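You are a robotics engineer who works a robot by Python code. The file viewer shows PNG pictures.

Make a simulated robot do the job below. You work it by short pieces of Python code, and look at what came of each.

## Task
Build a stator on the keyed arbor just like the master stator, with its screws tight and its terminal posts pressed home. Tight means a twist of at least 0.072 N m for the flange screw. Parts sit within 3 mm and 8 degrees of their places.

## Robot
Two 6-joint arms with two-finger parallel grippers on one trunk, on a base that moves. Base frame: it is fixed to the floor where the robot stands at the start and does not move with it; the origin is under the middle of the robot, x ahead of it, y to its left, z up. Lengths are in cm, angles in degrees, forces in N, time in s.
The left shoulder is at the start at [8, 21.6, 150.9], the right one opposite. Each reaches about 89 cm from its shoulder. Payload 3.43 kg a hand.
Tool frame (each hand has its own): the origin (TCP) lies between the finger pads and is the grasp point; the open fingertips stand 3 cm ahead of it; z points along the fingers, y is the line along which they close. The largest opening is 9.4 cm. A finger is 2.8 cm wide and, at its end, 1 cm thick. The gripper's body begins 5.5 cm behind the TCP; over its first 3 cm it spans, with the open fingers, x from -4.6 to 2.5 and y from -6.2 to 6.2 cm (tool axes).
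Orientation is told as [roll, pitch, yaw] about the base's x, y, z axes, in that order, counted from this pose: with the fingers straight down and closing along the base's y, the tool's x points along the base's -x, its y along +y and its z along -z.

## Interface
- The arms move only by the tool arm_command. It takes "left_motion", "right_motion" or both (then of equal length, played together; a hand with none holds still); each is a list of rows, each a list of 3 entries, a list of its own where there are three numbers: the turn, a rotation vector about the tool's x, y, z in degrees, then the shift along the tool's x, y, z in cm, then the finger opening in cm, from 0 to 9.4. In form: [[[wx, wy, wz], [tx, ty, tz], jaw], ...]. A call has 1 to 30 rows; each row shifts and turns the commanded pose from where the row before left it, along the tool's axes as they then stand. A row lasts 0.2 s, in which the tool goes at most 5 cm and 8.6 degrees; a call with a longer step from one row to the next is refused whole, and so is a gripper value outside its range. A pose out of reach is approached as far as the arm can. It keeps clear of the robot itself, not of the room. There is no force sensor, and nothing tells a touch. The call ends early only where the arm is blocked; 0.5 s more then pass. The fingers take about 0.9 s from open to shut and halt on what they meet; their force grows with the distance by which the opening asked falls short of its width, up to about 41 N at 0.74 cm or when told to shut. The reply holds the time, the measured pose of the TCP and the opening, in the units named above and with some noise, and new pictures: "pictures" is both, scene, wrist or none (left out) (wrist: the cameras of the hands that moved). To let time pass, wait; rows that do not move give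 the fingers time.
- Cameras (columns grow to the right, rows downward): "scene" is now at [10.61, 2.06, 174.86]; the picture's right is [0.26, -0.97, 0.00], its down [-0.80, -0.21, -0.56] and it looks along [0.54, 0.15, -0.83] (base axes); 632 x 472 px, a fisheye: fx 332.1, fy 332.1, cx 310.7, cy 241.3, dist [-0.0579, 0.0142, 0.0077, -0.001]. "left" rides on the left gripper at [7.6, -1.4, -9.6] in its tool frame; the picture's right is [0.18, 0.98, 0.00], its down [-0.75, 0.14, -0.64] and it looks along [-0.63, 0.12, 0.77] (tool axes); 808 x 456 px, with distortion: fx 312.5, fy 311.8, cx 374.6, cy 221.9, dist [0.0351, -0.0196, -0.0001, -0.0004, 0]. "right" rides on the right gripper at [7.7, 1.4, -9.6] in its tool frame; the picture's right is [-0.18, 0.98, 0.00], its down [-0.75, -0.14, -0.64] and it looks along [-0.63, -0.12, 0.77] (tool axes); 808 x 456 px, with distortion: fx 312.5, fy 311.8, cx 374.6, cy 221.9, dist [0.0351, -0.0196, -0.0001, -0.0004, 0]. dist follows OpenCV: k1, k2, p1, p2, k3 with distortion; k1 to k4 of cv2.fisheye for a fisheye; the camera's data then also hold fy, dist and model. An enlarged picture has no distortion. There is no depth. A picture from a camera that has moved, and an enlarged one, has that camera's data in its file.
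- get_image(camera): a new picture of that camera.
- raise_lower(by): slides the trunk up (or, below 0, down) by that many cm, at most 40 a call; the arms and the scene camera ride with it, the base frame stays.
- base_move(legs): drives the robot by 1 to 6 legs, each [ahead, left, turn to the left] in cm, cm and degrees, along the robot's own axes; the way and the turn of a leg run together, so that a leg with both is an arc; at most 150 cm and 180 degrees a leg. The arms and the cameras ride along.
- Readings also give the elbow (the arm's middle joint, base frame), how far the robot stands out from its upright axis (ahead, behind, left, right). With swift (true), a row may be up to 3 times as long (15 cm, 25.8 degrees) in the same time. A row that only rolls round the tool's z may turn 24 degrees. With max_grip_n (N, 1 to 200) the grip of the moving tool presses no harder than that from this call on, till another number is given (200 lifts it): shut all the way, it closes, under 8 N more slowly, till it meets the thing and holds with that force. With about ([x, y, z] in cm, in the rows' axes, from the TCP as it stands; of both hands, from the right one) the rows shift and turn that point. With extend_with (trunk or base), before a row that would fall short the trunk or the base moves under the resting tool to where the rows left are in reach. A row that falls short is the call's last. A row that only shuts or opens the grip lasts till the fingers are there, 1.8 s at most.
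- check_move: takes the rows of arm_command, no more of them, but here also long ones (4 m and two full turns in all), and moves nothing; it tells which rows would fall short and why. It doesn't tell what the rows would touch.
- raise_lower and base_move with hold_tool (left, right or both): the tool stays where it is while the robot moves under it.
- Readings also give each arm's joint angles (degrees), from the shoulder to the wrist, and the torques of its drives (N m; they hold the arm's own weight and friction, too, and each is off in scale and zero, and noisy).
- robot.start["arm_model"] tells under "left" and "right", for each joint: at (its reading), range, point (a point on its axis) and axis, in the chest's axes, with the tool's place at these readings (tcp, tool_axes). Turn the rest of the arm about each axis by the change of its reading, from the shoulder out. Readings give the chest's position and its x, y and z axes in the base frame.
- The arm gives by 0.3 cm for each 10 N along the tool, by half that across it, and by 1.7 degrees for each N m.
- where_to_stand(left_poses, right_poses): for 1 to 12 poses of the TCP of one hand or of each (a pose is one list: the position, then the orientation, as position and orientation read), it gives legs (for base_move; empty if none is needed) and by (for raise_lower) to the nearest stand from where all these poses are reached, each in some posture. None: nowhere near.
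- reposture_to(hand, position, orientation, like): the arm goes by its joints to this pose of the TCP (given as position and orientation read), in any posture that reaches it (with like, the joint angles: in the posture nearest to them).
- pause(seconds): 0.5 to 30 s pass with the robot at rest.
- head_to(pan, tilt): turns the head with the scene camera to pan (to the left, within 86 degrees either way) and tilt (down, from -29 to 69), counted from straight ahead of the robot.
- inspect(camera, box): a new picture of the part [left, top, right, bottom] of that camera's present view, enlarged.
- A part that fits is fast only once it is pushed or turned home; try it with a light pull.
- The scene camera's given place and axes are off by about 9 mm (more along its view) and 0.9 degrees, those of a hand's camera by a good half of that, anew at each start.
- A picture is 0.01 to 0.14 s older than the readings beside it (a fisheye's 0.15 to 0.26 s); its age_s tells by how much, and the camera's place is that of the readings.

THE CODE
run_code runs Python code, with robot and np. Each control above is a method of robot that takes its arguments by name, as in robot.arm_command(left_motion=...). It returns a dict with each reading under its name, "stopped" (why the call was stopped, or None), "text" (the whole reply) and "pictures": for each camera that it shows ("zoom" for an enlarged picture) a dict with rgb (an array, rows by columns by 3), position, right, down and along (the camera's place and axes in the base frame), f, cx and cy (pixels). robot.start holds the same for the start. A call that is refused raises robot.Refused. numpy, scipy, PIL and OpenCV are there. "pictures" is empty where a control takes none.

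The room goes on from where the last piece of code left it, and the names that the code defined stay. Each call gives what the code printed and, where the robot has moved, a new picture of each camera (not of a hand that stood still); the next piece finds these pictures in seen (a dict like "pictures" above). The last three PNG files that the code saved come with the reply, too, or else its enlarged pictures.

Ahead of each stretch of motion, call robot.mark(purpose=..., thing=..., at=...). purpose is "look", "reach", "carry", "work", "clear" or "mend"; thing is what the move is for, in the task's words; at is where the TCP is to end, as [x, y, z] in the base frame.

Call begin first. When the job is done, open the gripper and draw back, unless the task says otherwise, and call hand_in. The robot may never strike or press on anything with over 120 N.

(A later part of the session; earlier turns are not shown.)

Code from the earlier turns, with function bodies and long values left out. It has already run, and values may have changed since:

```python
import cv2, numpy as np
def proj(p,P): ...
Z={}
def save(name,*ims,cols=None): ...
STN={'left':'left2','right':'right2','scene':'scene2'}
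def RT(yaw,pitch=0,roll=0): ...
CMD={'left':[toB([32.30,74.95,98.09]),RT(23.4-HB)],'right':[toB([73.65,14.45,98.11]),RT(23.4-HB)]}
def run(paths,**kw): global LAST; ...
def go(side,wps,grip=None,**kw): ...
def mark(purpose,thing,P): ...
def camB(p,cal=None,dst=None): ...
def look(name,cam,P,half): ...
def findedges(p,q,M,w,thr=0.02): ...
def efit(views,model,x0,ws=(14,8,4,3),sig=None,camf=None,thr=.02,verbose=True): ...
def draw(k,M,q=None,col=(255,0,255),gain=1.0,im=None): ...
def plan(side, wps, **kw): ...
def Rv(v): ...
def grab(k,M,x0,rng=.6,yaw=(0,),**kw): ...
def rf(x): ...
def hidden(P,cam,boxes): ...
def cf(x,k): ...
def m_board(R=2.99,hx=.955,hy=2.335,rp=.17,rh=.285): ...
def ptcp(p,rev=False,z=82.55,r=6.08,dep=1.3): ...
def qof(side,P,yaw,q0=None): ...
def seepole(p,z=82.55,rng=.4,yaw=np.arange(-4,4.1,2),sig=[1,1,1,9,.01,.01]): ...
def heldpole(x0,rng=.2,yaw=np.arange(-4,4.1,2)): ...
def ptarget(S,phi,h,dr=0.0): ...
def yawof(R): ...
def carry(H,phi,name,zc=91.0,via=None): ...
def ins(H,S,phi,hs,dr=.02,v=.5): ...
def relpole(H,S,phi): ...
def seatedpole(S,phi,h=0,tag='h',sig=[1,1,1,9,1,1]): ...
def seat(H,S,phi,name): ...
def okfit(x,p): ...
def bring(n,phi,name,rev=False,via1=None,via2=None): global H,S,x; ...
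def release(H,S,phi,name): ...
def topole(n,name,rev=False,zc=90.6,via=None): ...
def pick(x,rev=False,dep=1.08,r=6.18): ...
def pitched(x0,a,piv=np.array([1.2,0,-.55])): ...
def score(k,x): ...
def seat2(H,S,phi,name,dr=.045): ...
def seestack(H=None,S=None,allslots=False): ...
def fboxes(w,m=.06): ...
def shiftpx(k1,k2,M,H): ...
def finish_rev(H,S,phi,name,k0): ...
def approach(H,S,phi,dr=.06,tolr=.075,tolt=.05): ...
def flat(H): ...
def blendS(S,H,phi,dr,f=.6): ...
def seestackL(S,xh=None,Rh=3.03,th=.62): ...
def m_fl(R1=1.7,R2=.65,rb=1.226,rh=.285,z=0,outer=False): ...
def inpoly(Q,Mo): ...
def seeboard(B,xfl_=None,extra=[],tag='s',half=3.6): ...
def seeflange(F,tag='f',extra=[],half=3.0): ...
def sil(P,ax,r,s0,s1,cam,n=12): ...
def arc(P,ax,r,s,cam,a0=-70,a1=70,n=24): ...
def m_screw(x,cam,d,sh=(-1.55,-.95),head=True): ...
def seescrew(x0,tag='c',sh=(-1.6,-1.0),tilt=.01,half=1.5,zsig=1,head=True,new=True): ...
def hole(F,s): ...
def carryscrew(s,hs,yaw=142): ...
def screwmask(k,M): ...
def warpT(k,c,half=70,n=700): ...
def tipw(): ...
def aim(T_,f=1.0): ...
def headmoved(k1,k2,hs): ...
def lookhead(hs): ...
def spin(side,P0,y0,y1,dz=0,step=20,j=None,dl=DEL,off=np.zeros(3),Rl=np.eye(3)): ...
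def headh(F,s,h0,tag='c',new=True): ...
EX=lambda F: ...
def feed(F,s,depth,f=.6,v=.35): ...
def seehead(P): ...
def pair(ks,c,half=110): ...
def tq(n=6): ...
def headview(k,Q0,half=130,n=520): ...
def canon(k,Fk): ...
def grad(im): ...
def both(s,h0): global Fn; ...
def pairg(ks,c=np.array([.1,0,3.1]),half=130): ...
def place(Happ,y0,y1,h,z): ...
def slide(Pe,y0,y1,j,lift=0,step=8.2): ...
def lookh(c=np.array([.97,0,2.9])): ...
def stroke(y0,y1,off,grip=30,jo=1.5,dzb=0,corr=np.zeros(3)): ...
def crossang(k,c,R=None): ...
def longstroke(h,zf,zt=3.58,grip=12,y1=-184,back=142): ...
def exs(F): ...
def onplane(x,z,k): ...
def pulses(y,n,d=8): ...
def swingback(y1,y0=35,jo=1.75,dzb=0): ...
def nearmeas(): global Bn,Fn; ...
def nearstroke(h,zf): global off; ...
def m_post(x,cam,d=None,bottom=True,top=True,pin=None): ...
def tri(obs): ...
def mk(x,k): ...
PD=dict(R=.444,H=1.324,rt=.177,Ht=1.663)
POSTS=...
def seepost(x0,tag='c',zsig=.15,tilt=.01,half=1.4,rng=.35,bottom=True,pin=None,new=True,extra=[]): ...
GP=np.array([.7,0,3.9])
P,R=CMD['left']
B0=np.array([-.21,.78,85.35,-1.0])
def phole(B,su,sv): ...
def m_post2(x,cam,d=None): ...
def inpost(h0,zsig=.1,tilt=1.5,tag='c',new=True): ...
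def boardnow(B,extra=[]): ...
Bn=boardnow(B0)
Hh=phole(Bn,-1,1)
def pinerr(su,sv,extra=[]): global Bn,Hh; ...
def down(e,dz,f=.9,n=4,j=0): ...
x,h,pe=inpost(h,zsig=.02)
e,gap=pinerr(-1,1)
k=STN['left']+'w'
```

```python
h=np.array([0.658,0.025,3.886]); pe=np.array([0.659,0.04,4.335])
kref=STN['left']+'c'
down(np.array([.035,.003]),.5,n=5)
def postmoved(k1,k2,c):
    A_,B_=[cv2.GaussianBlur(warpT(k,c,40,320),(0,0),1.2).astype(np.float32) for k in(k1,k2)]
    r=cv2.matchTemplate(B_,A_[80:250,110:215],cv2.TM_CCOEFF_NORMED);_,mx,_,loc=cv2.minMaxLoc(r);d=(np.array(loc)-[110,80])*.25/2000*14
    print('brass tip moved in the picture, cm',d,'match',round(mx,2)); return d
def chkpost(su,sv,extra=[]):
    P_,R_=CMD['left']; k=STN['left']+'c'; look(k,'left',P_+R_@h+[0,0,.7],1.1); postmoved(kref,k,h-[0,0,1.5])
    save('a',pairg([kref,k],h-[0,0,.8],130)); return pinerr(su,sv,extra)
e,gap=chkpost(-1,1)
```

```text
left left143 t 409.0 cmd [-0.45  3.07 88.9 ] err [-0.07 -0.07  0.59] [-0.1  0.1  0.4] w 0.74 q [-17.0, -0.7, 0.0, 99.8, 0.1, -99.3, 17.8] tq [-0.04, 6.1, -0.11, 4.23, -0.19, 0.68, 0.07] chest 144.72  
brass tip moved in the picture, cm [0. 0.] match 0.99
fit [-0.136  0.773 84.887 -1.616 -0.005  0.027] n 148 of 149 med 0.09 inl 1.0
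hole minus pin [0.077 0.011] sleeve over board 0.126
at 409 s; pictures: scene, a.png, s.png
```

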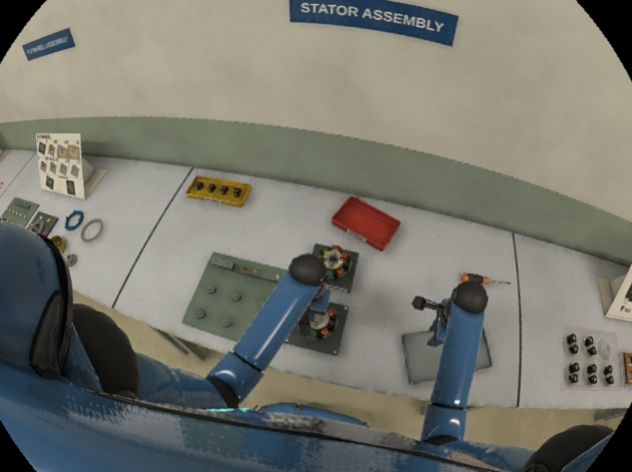

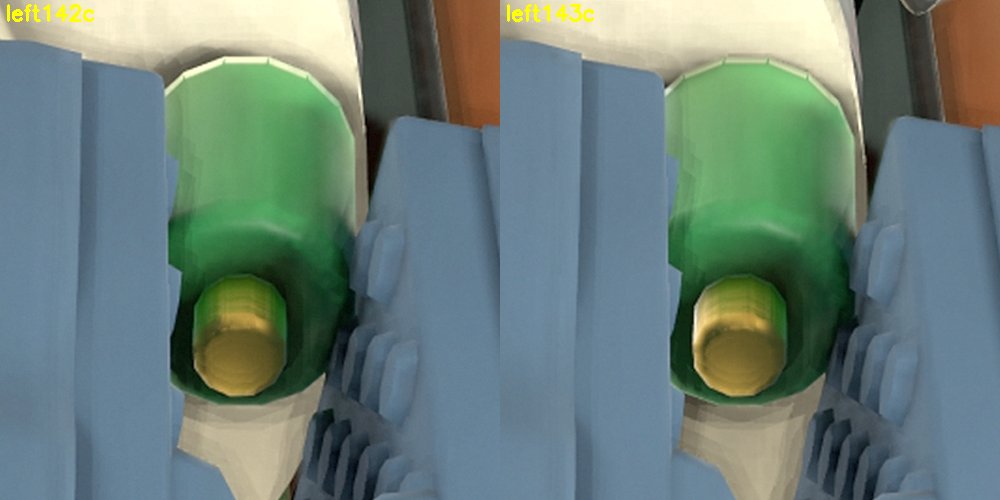

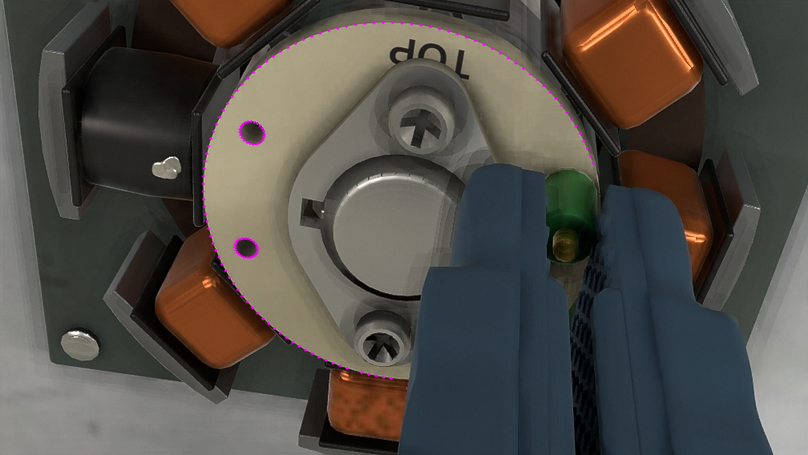

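```python
def load(r=None,z=(7.5,6.1,0.05)):
    t=(r or LAST)['left_joint torques']; Fx=(t[5]-z[2])/.23; print('load: up %.1f N (J4), %.1f N (J2), toward robot %.1f, sideways %.1f'%(-(t[3]-z[1]-Fx*.23)/.31,-(t[1]-z[0]-Fx*.58)/.36,Fx,t[4]/.23))
load()
down(np.array([-.1,0]),.55,f=1,n=4); load()
e,gap=chkpost(-1,1)
```

```text
load: up 8.1 N (J4), 8.3 N (J2), toward robot 2.7, sideways -0.8
left left144 t 410.1 cmd [-0.55  3.07 88.35] err [ 0.02 -0.07  1.14] [0.1 0.  0.4] w 0.74 q [-17.1, -0.6, 0.0, 99.6, 0.0, -99.1, 17.9] tq [-1.29, 2.4, -0.39, 0.32, 0.42, 0.84, 0.06] chest 144.88  
load: up 21.2 N (J4), 19.7 N (J2), toward robot 3.4, sideways 1.8
brass tip moved in the picture, cm [0.004 0.004] match 0.99
fit [-0.399  0.833 84.778 -2.788  0.015  0.03 ] n 84 of 147 med 0.36 inl 0.75
hole minus pin [-0.039  0.089] sleeve over board -0.314
at 410 s; pictures: scene, a.png, s.png
```

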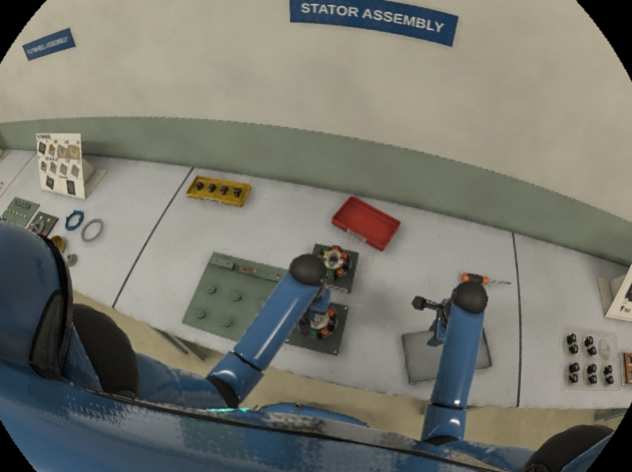

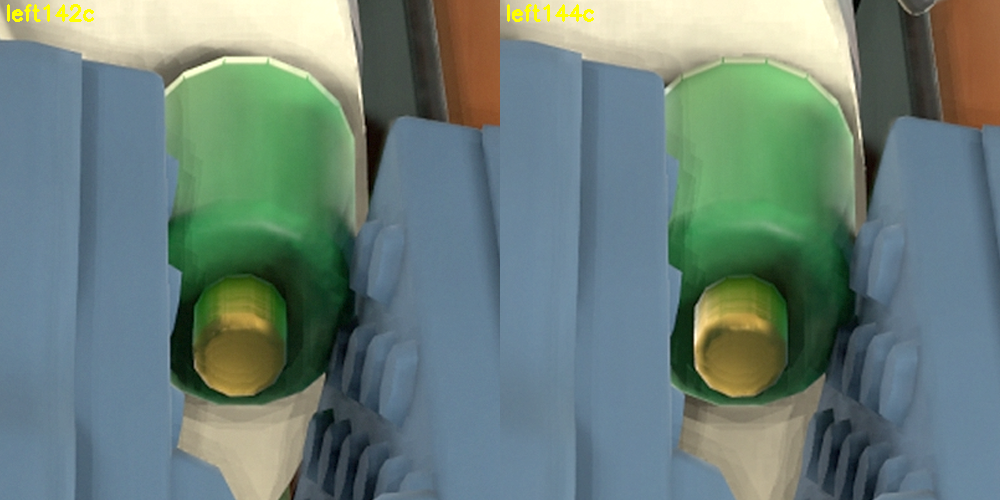

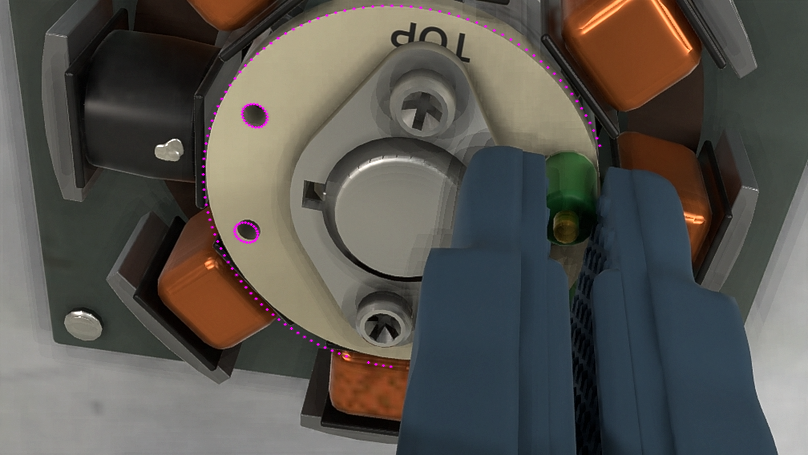

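```python
Bn=np.array([-.236,.773,84.34,-1.6,0,0]); e,gap=pinerr(-1,1)
down(np.array([.03,0]),-1.03,f=1,n=5); load()
Bn=np.array([-.2,.773,85.35,-1.6,0,0]); e,gap=chkpost(-1,1)
```

```text
fit [-0.233  0.765 84.34  -1.575 -0.032  0.032] n 150 of 150 med 0.09 inl 1.0
hole minus pin [0.077 0.002] sleeve over board 0.123
left left145 t 411.4 cmd [-0.52  3.07 89.38] err [-0.01 -0.06  0.11] [0.  0.  0.4] w 0.74 q [-17.3, -0.9, 0.0, 100.2, 0.0, -99.3, 18.0] tq [-0.52, 9.26, 0.08, 7.12, 0.37, 0.27, 0.01] chest 144.79  
load: up -2.6 N (J4), -3.3 N (J2), toward robot 1.0, sideways 1.6
brass tip moved in the picture, cm [0.004 0.004] match 0.99
fit [-0.201  0.762 85.358 -1.573 -0.01   0.019] n 149 of 150 med 0.1 inl 1.0
hole minus pin [0.08 0.  ] sleeve over board 0.136
at 411 s; pictures: scene, a.png, s.png
```

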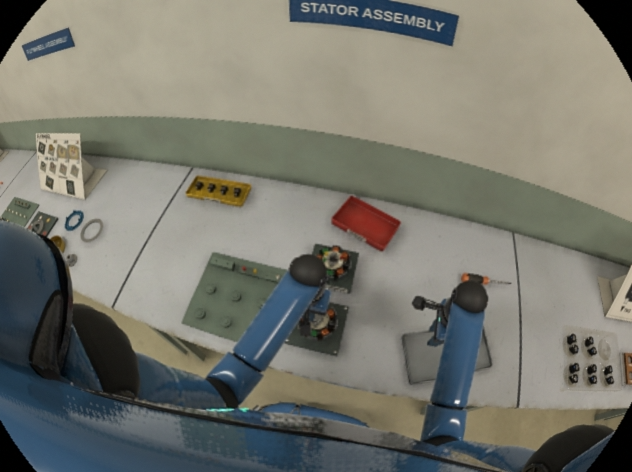

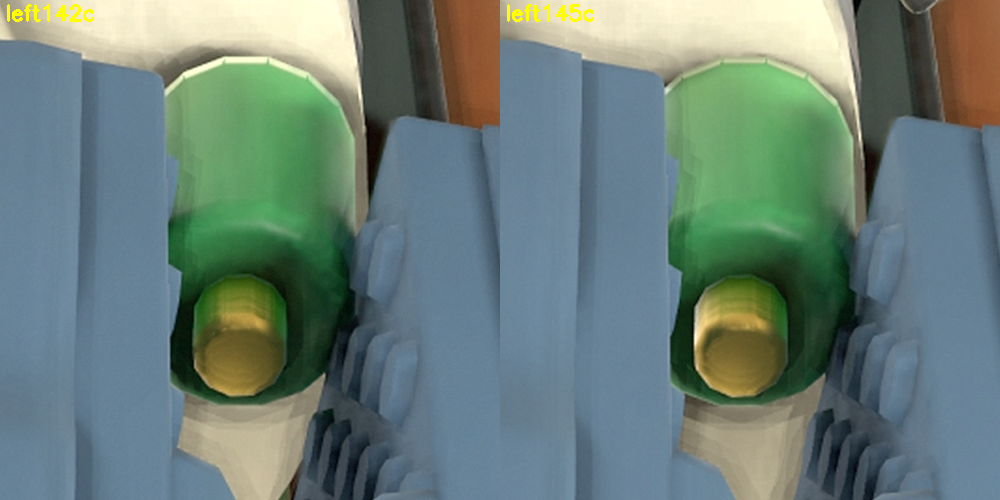

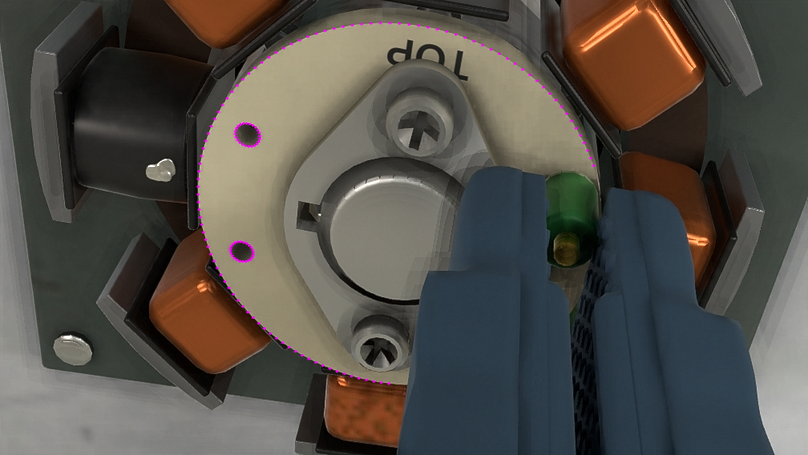

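```python
P,R=CMD['left']; P=P.copy()-[0,0,.08]
mark('clear','green terminal post',P+[0,0,2])
run({'left':[(P,R,0),(P,R,1.6)]})
def topost(name,jo=2.1):
    P,R=CMD['left']; P=P.copy(); T_=POSTS[name]-RT(0)@GP+[0,0,.9]
    mark('reach',name+' terminal post',T_-[0,0,.9])
    go('left',[(P+[0,0,2.4],0,1.6),(np.r_[P[:2]*.75+T_[:2]*.25,P[2]+2.2],0,jo),(T_+[-.3,-.5,2.2],0,jo),(T_+[0,0,.8],0,jo),(T_,0,jo)],v=3.2,blend=1.2)
    return seepost(POSTS[name])
x,hq=topost('yellow')
```

```text
left left146 t 412.3 cmd [-0.52  3.07 89.3 ] err [ 0.11 -0.28  0.27] [0.  0.  0.3] w 1.64 q [-17.2, -0.8, 0.0, 100.3, 0.0, -99.4, 18.0] tq [0.12, 7.05, -0.53, 6.5, -0.01, -0.1, 0.14] chest 144.77  
left left147 t 414.9 cmd [11.27 22.64 86.14] err [-0.08 -0.2   0.14] [-0.   0.1  0.3] w 2.12 q [11.6, 17.5, 0.0, 70.9, 0.0, -88.5, -10.9] tq [-0.33, 12.17, -0.37, 5.97, -0.14, 0.01, 0.07] chest 144.77  
fit [10.586 22.786 81.328 -0.    -0.   ] n 101 of 102 med 0.28 inl 0.97
post [10.586 22.786 81.328] in tool [0.685 0.148 4.812]
at 415 s; pictures: scene, left, c.png
```

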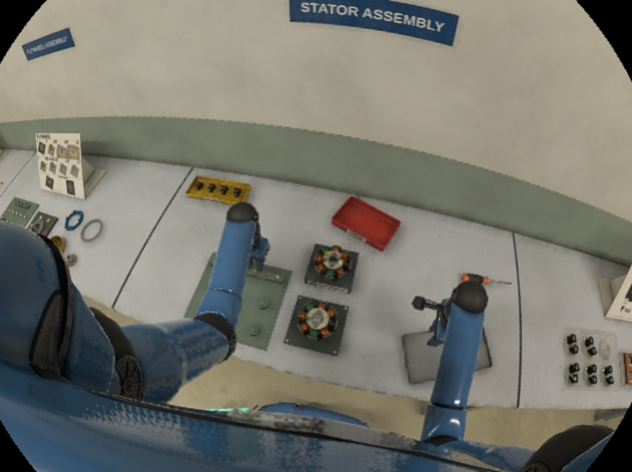

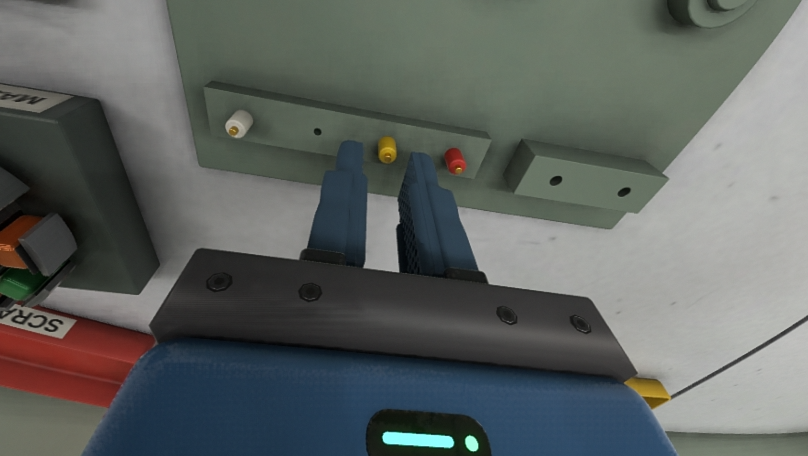

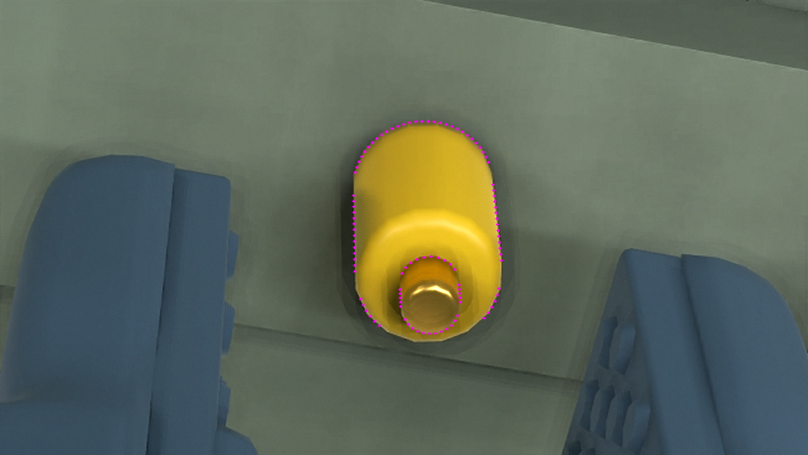

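```python
PD=dict(R=.448,H=1.336,rt=.179,Ht=1.678)
def inpost(h0,zsig=.1,tilt=1.5,tag='c',new=True):
    P_,R_=CMD['left']; k=STN['left']+tag; x0=np.r_[P_+R_@h0,0,0]
    if new: look(k,'left',x0[:3]+[0,0,.7],1.1)
    o=camB(Z[k])['position']; w=LAST['left_width']/2
    bx=[(np.array([-1.4,-w-1.2,-6]),np.array([1.36,-w-.01,3.0])),(np.array([-1.4,w+.1,-6]),np.array([1.36,w+1.2,3.0]))]
    M=m_post2(x0,o); m=~hidden((M[:,:3]-P_)@R_,(o-P_)@R_,bx); M=M[m].copy(); M[:,:3]-=x0[:3]; x0[:2]=grab(k,M,np.r_[x0[:3],0],rng=.2)[:2]
    best=None
    for ta in (-2,0,2):
        x1=x0.copy(); x1[3]=ta
        x=efit([k],lambda x,k:m_post2(x,o)[m],x1,ws=(9,5,3,2.5),sig=[1,1,zsig,tilt*2,tilt],verbose=False)
        Mx=m_post2(x,o)[m]; ok,uv,nn=findedges(Z[k],camB(Z[k]),Mx,2.5); r=((proj(camB(Z[k]),Mx[:,:3])-uv)*nn).sum(1); sc=(ok&(abs(r)<1)).sum()
        if best is None or sc>best[0]: best=(sc,x)
    x=best[1]; save('c',draw(k,m_post2(x,o)[m],gain=1.4))
    h=R_.T@(x[:3]-P_); ax=R_.T@Rv([x[3],x[4],0])[:,2]; print('inliers',best[0],'of',m.sum(),'tilt',x[3:],'post in tool',h,'pin end',h-.3*ax); return x,h,h-.3*ax
def rowdepth(name,others):
    "tool z of the holder's top, from the spacing of the posts and holes that remain"
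    P_,R_=CMD['left']; idx=dict(white=0,green=1,yellow=2,red=3); Pn=P_+R_@h; KK=[];X=[]
    for n in others:
        k=STN['left']+n; Q=Pn+[0,3.6*(idx[n]-idx[name]),0]; look(k,'left',Q+[0,0,.7],1.4); KK.append(k); X.append(idx[n]-idx[name])
    def f(x,k): return m_post(np.r_[x[0]+x[3]*X[KK.index(k)],x[1]+3.6*X[KK.index(k)],x[2],0,0],camB(Z[k])['position'],PD)
    x=efit(KK,f,np.r_[Pn,0],ws=(14,8,5,3,2.5)); print('row in tool',R_.T@(x[:3]-P_)); return R_.T@(x[:3]-P_)
def grippost(name,x,hq):
    global h
    P,R=CMD['left']; P=P.copy(); T_=P+R@np.array([(hq[0]-.7)*.8,(hq[1]-.01)*.85,hq[2]-3.88])
    mark('reach',name+' terminal post',T_)
    run({'left':[(np.r_[P[:2]*.4+T_[:2]*.6,P[2]-.25],R,1.9),(T_+[0,0,.3],R,1.9),(T_+[0,0,.08],R,1.9),(T_,R,1.9),(T_,R,1.9),(T_,R,0)]},max_grip_n=38)
    h=np.array([.63,.01,4.0])
grippost('yellow',x,hq)
hr=rowdepth('yellow',['red','white'])
x,h,pe=inpost(np.r_[h[:2],hr[2]],zsig=.02)
x_,h_,pe_=inpost(np.r_[h[:2],hr[2]],zsig=.5,new=False)
```

```text
left left148 t 416.5 cmd [11.28 22.76 85.21] err [-0.07 -0.03  0.27] [0.  0.  0.3] w 0.73 q [11.8, 17.7, 0.0, 69.1, 0.0, -86.8, -11.0] tq [-0.87, 11.69, -0.03, 5.98, 0.14, -0.09, 0.05] chest 144.77  
fit [10.649 22.777 81.136 -0.013] n 172 of 204 med 0.29 inl 0.92
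row in tool [0.634 0.022 4.072]
inliers 69 of 78 tilt [-1.058 -0.072] post in tool [ 0.674 -0.016  4.071] pin end [ 0.673 -0.021  4.371]
inliers 71 of 79 tilt [-1.04  -0.247] post in tool [ 0.692 -0.021  4.029] pin end [ 0.691 -0.027  4.329]
at 417 s; pictures: scene, left, c.png
```

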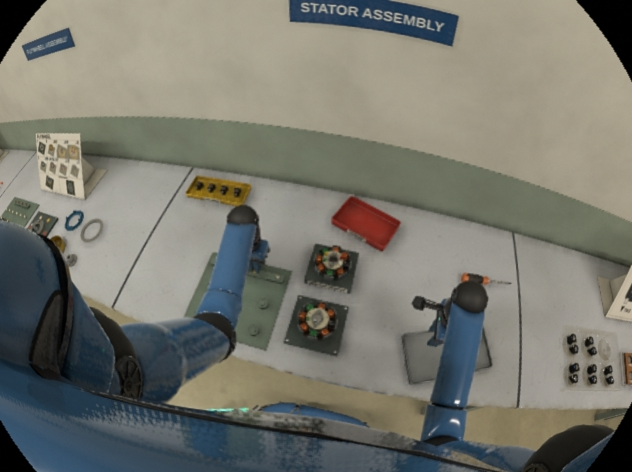

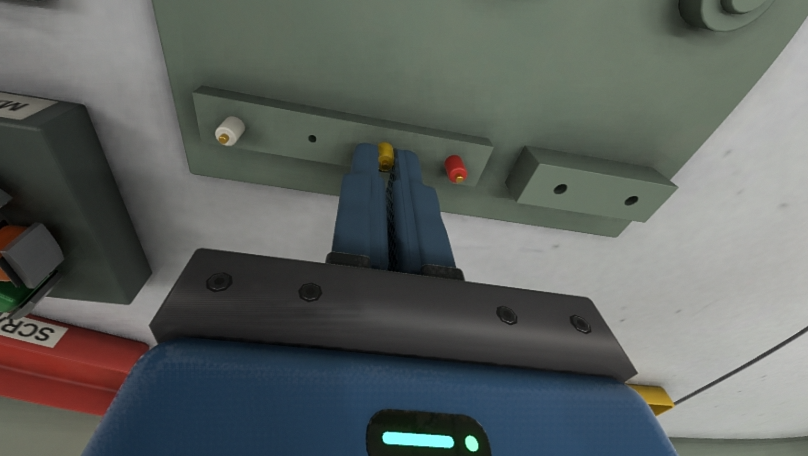

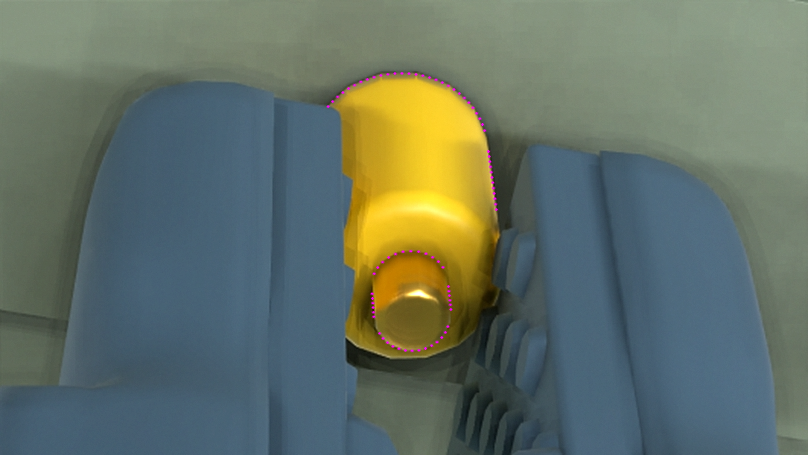

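```python
h=(h*.65+h_*.35); pe=(pe*.65+pe_*.35)
B0=np.array([-.21,.78,85.25,-1.57,0,0])
def carrypost(name,su,sv,via=None):
    global Bn,kref
    P,R=CMD['left']; P=P.copy(); Hh=phole(B0,su,sv); T_=Hh+[0,0,.9]-R@np.r_[pe[:2],h[2]]
    mark('carry',name+' terminal post',T_-[0,0,.9])
    wp=[(P+[0,0,3.2],0,0),(np.r_[P[:2]*.7+T_[:2]*.3,T_[2]+1.7],0,0),(T_+[.3,.5,1.9],0,0),(T_+[0,0,.8],0,0),(T_,0,0)]
    pa=plan('left',wp,v=3,blend=1.2,acc=5)
    run({'left':pa+[pa[-1]]}); Bn=B0.copy()
def standing(B,L): return [(phole(B,a,b)-[.47,.47,0],phole(B,a,b)+[.47,.47,1.7]) for a,b in L]
carrypost('yellow',1,1)
hz=h[2]; x,h,pe=inpost(h,zsig=.01); kref=STN['left']+'c'
e,gap=pinerr(1,1,standing(Bn,[(-1,1)]))
xg,_=seepost(phole(Bn,-1,1),tag='g',zsig=.3); o=camB(Z[STN['left']+'g'])['position']
def onaxis(x,Hh,o):
    d=x[:3]-o; t=((Hh-o)[:2]@d[:2])/(d[:2]@d[:2]); return o+t*d-Hh
print('green: free',xg[:3]-phole(Bn,-1,1),'on axis',onaxis(xg,phole(Bn,-1,1),o))
```

```text
left left149 t 419.8 cmd [ 1.49  3.09 90.21] err [ 0.05 -0.29  0.45] [-0.   0.1  0.4] w 0.73 q [-16.3, 2.3, 0.0, 98.5, 0.0, -100.9, 17.1] tq [-0.62, 7.97, -0.21, 6.1, 0.0, -0.06, 0.06] chest 144.77  
inliers 63 of 79 tilt [-1.008  0.004] post in tool [ 0.68  -0.016  4.056] pin end [ 0.68  -0.021  4.356]
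fit [-0.206  0.824 85.088 -1.542 -0.023 -0.002] n 160 of 167 med 0.12 inl 0.99
hole minus pin [0.003 0.043] sleeve over board 1.062
fit [-1.12   3.164 85.11  -0.    -0.   ] n 90 of 102 med 0.4 inl 0.91
post [-1.12   3.164 85.11 ] in tool [2.612 0.069 5.096]
green: free [-0.018 -0.005  0.022] on axis [-0.001  0.002 -0.029]
at 420 s; pictures: scene, left, s.png, c.png
```

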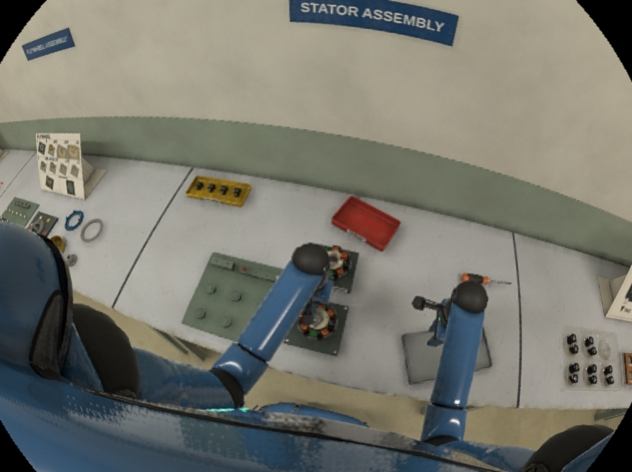

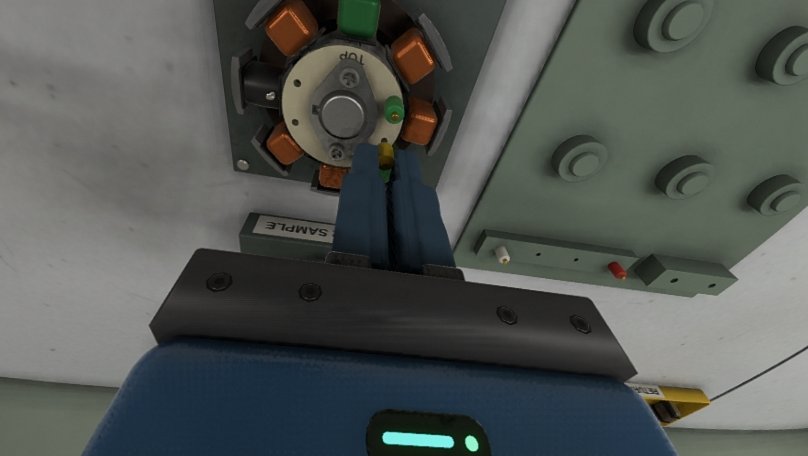

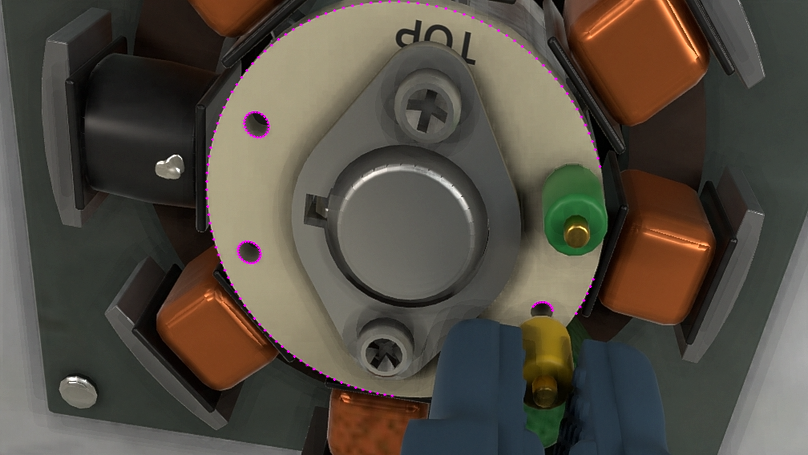

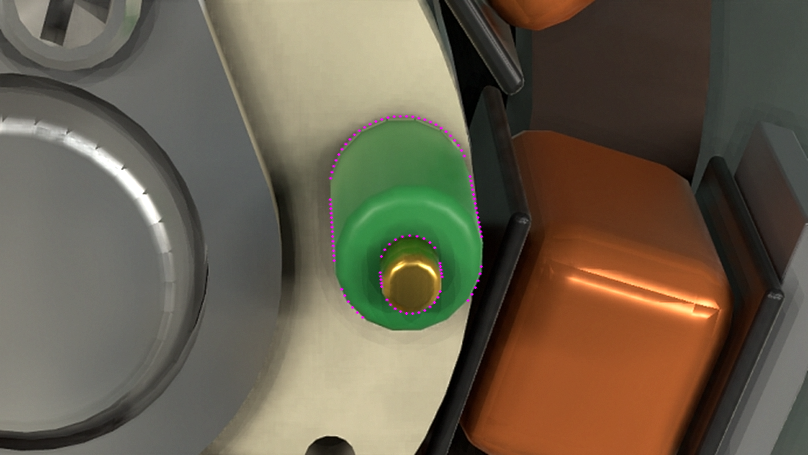

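```python
EXG=lambda:standing(Bn,[(-1,1)])
down(e,gap-.45,n=4); load()
e,gap=chkpost(1,1,EXG())
```

```text
left left150 t 420.9 cmd [ 1.49  3.13 89.59] err [ 0.08 -0.02  0.27] [-0.   0.1  0.3] w 0.73 q [-16.1, 2.2, 0.0, 97.4, 0.0, -99.7, 16.9] tq [0.06, 7.75, -0.47, 6.67, -0.06, -0.12, 0.02] chest 144.77  
load: up -2.4 N (J4), -1.9 N (J2), toward robot -0.7, sideways -0.3
brass tip moved in the picture, cm [-0.005  0.   ] match 0.99
fit [-0.21   0.776 85.154 -1.556 -0.032  0.001] n 149 of 156 med 0.12 inl 0.99
hole minus pin [-0.003 -0.044] sleeve over board 0.384
at 421 s; pictures: scene, left, a.png, s.png
```

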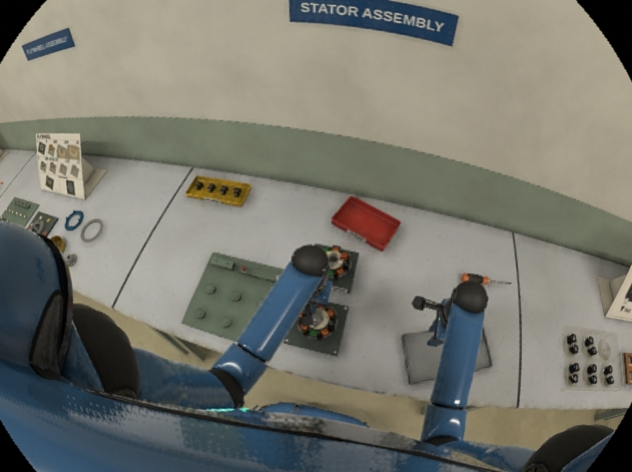

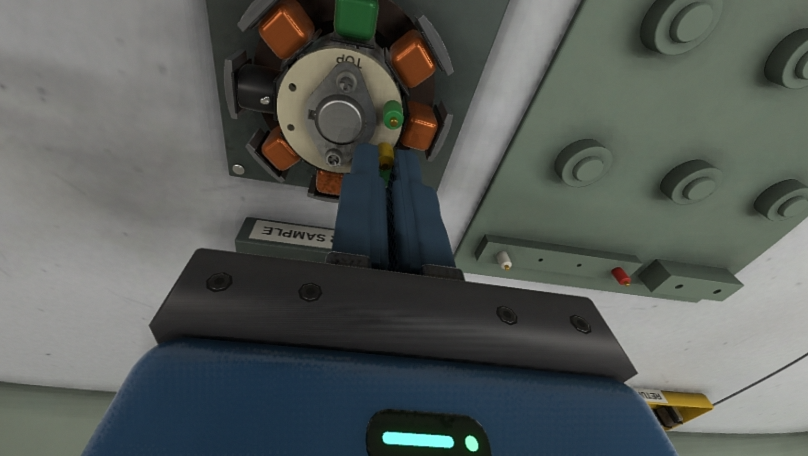

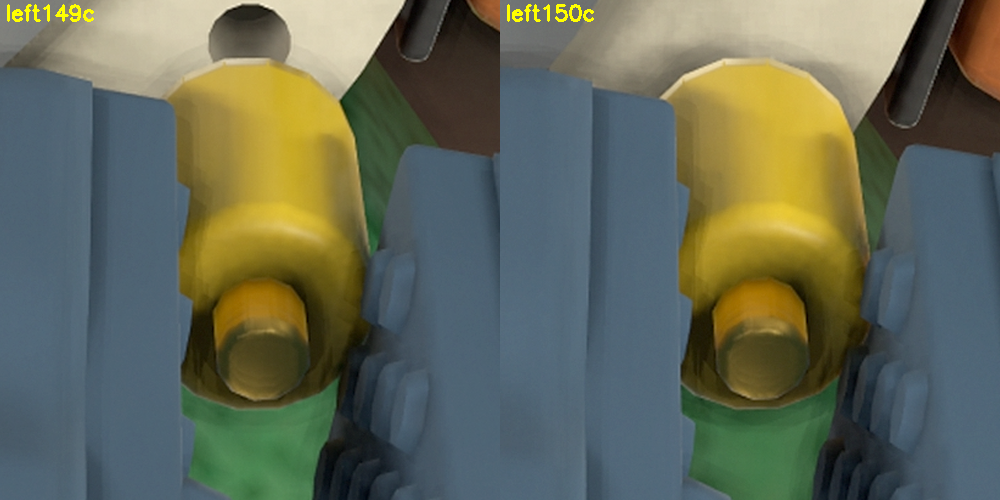

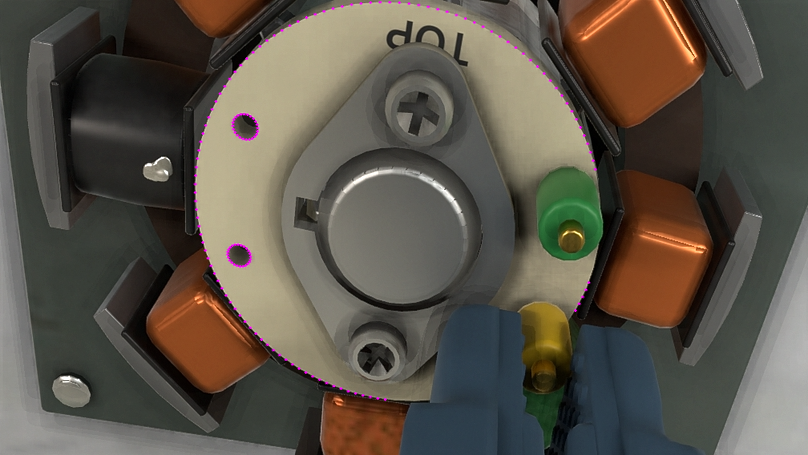

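```python
mark('work','yellow terminal post',CMD['left'][0]-[0,0,gap])
def push(e,gap,over,su,sv,ex,f=.8,n=5):
    global Bn
    down(e,gap+over,f=f,n=n); load(z=(7.9,6.15,.03)); Bn=Bn.copy(); Bn[2]=(CMD['left'][0]+CMD['left'][1]@h)[2]-.05; return chkpost(su,sv,ex())
e,gap=push(e,gap,.2,1,1,EXG)
```

```text
left left151 t 422.2 cmd [ 1.49  3.1  89.01] err [-0.02 -0.11  0.67] [0.1 0.1 0.3] w 0.73 q [-16.2, 2.3, 0.0, 96.6, 0.0, -99.0, 17.0] tq [-0.17, 6.86, 0.16, 4.24, 0.07, 0.32, 0.05] chest 144.88  
load: up 7.1 N (J4), 4.9 N (J2), toward robot 1.3, sideways 0.3
brass tip moved in the picture, cm [-0.005  0.   ] match 0.99
fit [-0.188  0.791 84.945 -1.508 -0.06   0.015] n 153 of 155 med 0.09 inl 0.99
hole minus pin [0.019 0.006] sleeve over board 0.009
at 422 s; pictures: scene, left, a.png, s.png
```

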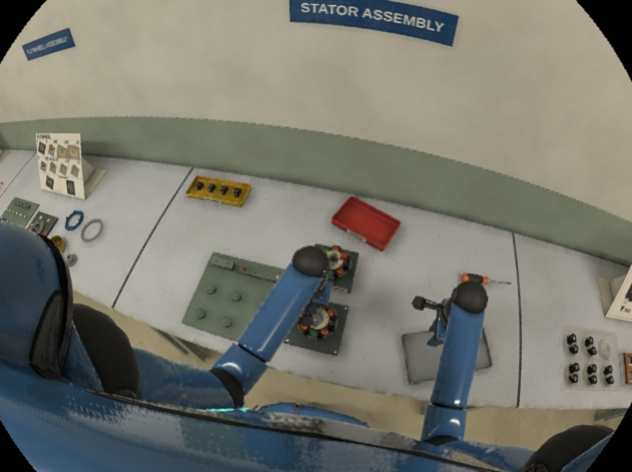

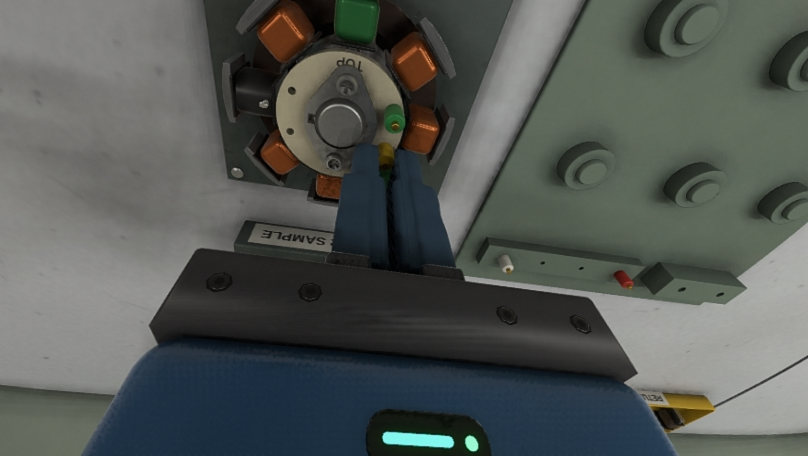

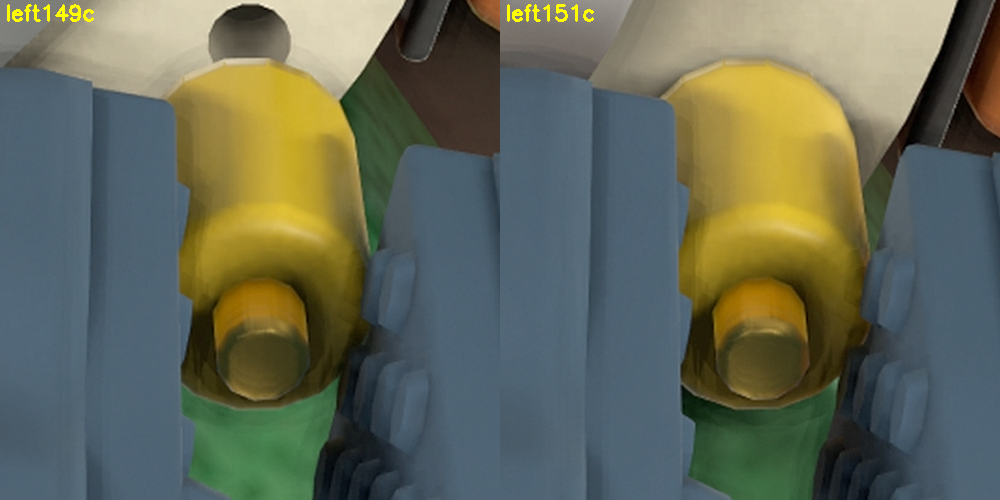

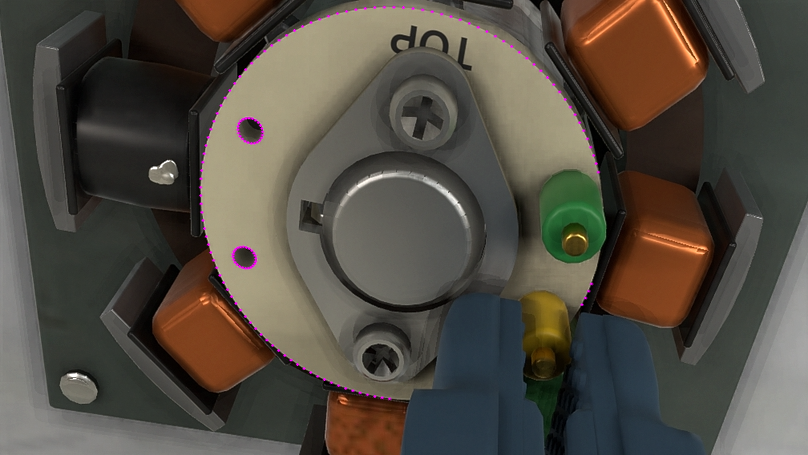

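```python
def presspull(su,sv,ex,dp=.58,up=.44,z=(7.9,6.15,.03)):
    global Bn
    down(np.array([-.08,0]),dp,f=1,n=3); load(z=z); Bn[2]=(CMD['left'][0]+CMD['left'][1]@h)[2]; Bn[0]-=.08; pinerr(su,sv,ex())
    down(np.array([.05,0]),-dp-up,f=1,n=4); load(z=z); Bn[2]=(CMD['left'][0]+CMD['left'][1]@h)[2]-.03; Bn[0]+=.05; return chkpost(su,sv,ex())
e,gap=presspull(1,1,EXG)
```

```text
left left152 t 423.1 cmd [ 1.41  3.1  88.43] err [ 0.08 -0.13  1.2 ] [-0.   0.1  0.3] w 0.73 q [-16.1, 2.4, 0.0, 96.2, 0.0, -98.8, 16.9] tq [-0.25, 2.25, -0.53, -0.09, -0.03, 0.75, 0.2] chest 145.03  
load: up 22.5 N (J4), 20.7 N (J2), toward robot 3.1, sideways -0.1
fit [-0.275  0.807 84.413 -1.494 -0.078  0.031] n 151 of 153 med 0.1 inl 0.98
hole minus pin [0.012 0.023] sleeve over board -0.039
left left153 t 424.2 cmd [ 1.46  3.1  89.45] err [ 0.04 -0.12  0.3 ] [0.  0.  0.4] w 0.74 q [-16.2, 2.2, 0.0, 97.1, 0.0, -99.4, 17.0] tq [0.25, 8.8, -0.31, 6.31, 0.05, -0.11, 0.09] chest 144.88  
load: up -1.0 N (J4), -3.5 N (J2), toward robot -0.6, sideways 0.2
brass tip moved in the picture, cm [-0.007  0.049] match 0.98
fit [-0.239  0.781 85.179 -1.486 -0.08   0.043] n 142 of 154 med 0.08 inl 0.99
hole minus pin [-0.003 -0.003] sleeve over board 0.215
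at 424 s; pictures: scene, a.png, s.png
```

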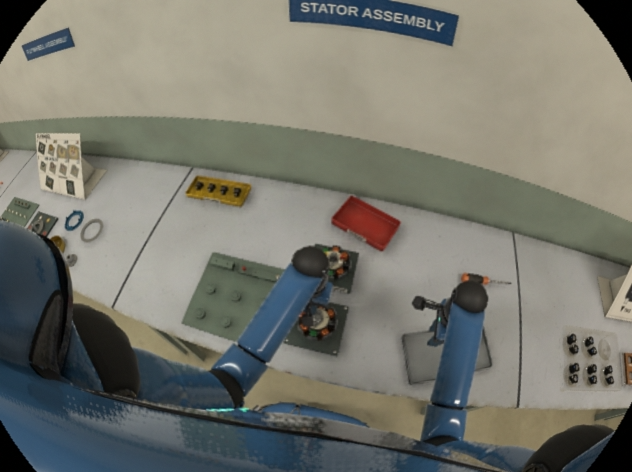

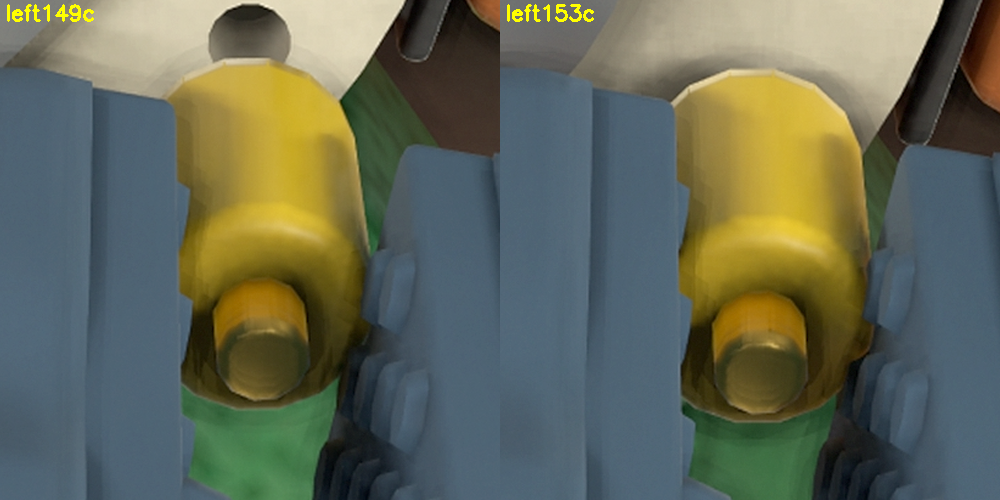

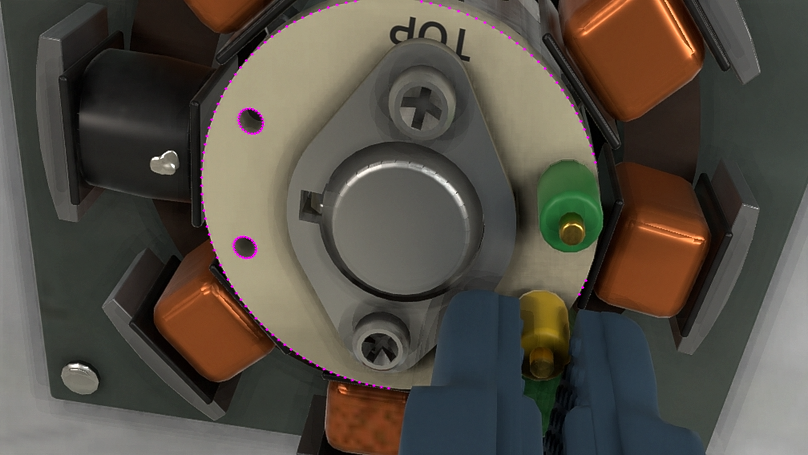

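```python
mark('mend','yellow terminal post',CMD['left'][0]+[0,0,.6])
down(np.array([0,0]),-.6,n=3)
h=h-[0,0,.075]
x,h,pe=inpost(h,zsig=.03); kref=STN['left']+'c'
Bn[2]=85.17; e,gap=pinerr(1,1,EXG())
k=STN['left']+'w'; look(k,'left',Hh+[0,0,.7],1.0); save('a',(255*(Z[k]['rgb']/255.)**.8).astype(np.uint8))
```

```text
left left154 t 425.1 cmd [ 1.46  3.1  90.05] err [ 0.03 -0.18  0.33] [-0.   0.1  0.3] w 0.74 q [-16.3, 2.2, 0.0, 98.2, 0.0, -100.4, 17.0] tq [-0.03, 8.81, -0.47, 5.98, 0.1, -0.04, 0.11] chest 144.88  
inliers 69 of 78 tilt [-0.029  0.366] post in tool [0.674 0.007 3.981] pin end [0.676 0.007 4.281]
fit [-0.187  0.827 85.19  -1.448 -0.101  0.043] n 167 of 167 med 0.11 inl 0.98
hole minus pin [0.044 0.016] sleeve over board 0.88
at 425 s; pictures: scene, left, c.png, s.png, a.png
```

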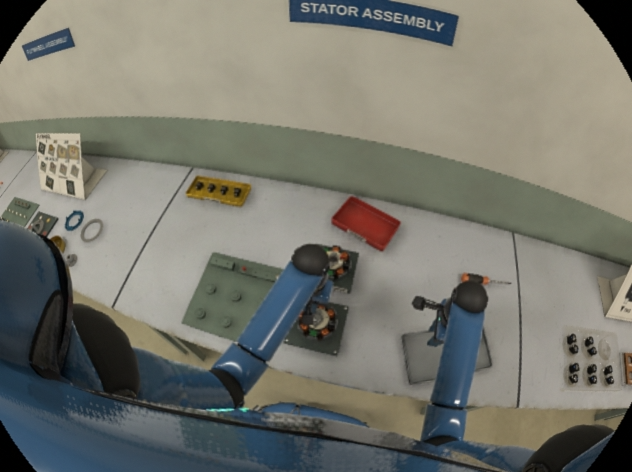

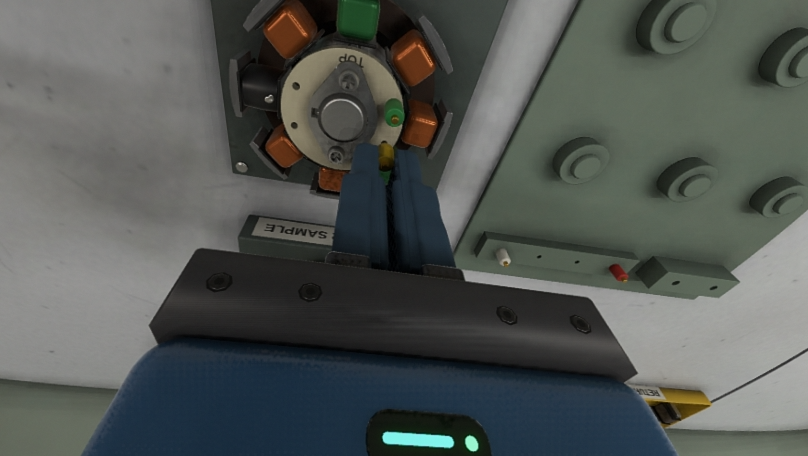

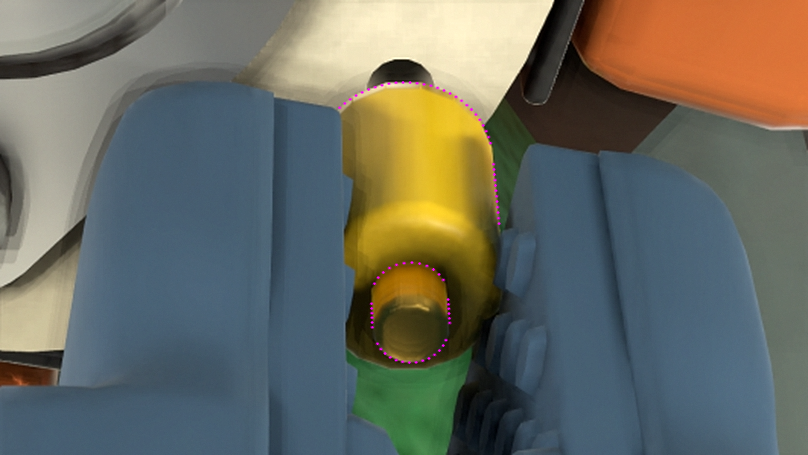

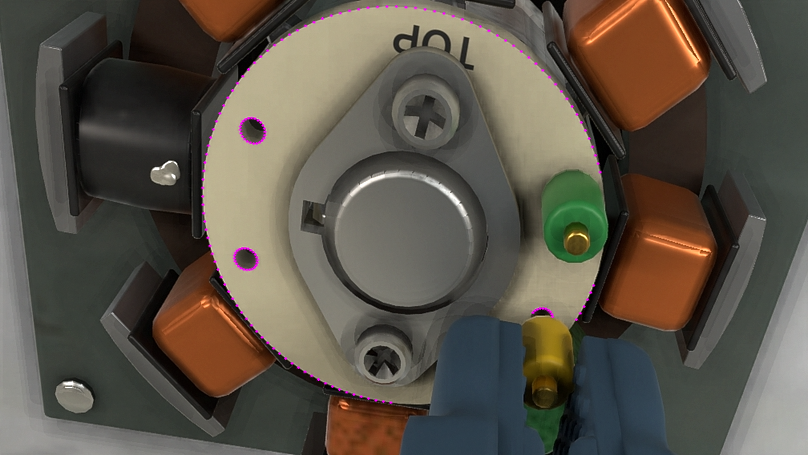

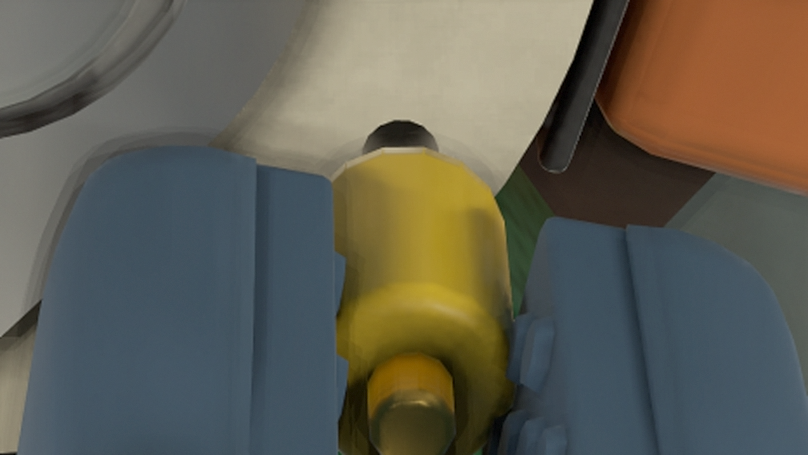

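```python
down(e,gap-.47,f=.85,n=4); load(z=(8.2,6.15,.03))
e,gap=chkpost(1,1,EXG())
```

```text
left left155 t 426.2 cmd [ 1.5   3.11 89.64] err [ 0.08 -0.14  0.4 ] [-0.   0.1  0.3] w 0.74 q [-16.2, 2.4, 0.0, 97.3, 0.0, -99.7, 16.9] tq [-0.39, 9.13, -0.66, 6.3, -0.01, 0.03, 0.11] chest 144.88  
load: up -0.5 N (J4), -2.6 N (J2), toward robot 0.0, sideways -0.0
brass tip moved in the picture, cm [0. 0.] match 1.0
fit [-0.278  0.799 85.164 -1.48  -0.106  0.051] n 142 of 156 med 0.09 inl 0.99
hole minus pin [-0.083 -0.026] sleeve over board 0.495
at 426 s; pictures: scene, left, a.png, s.png
```

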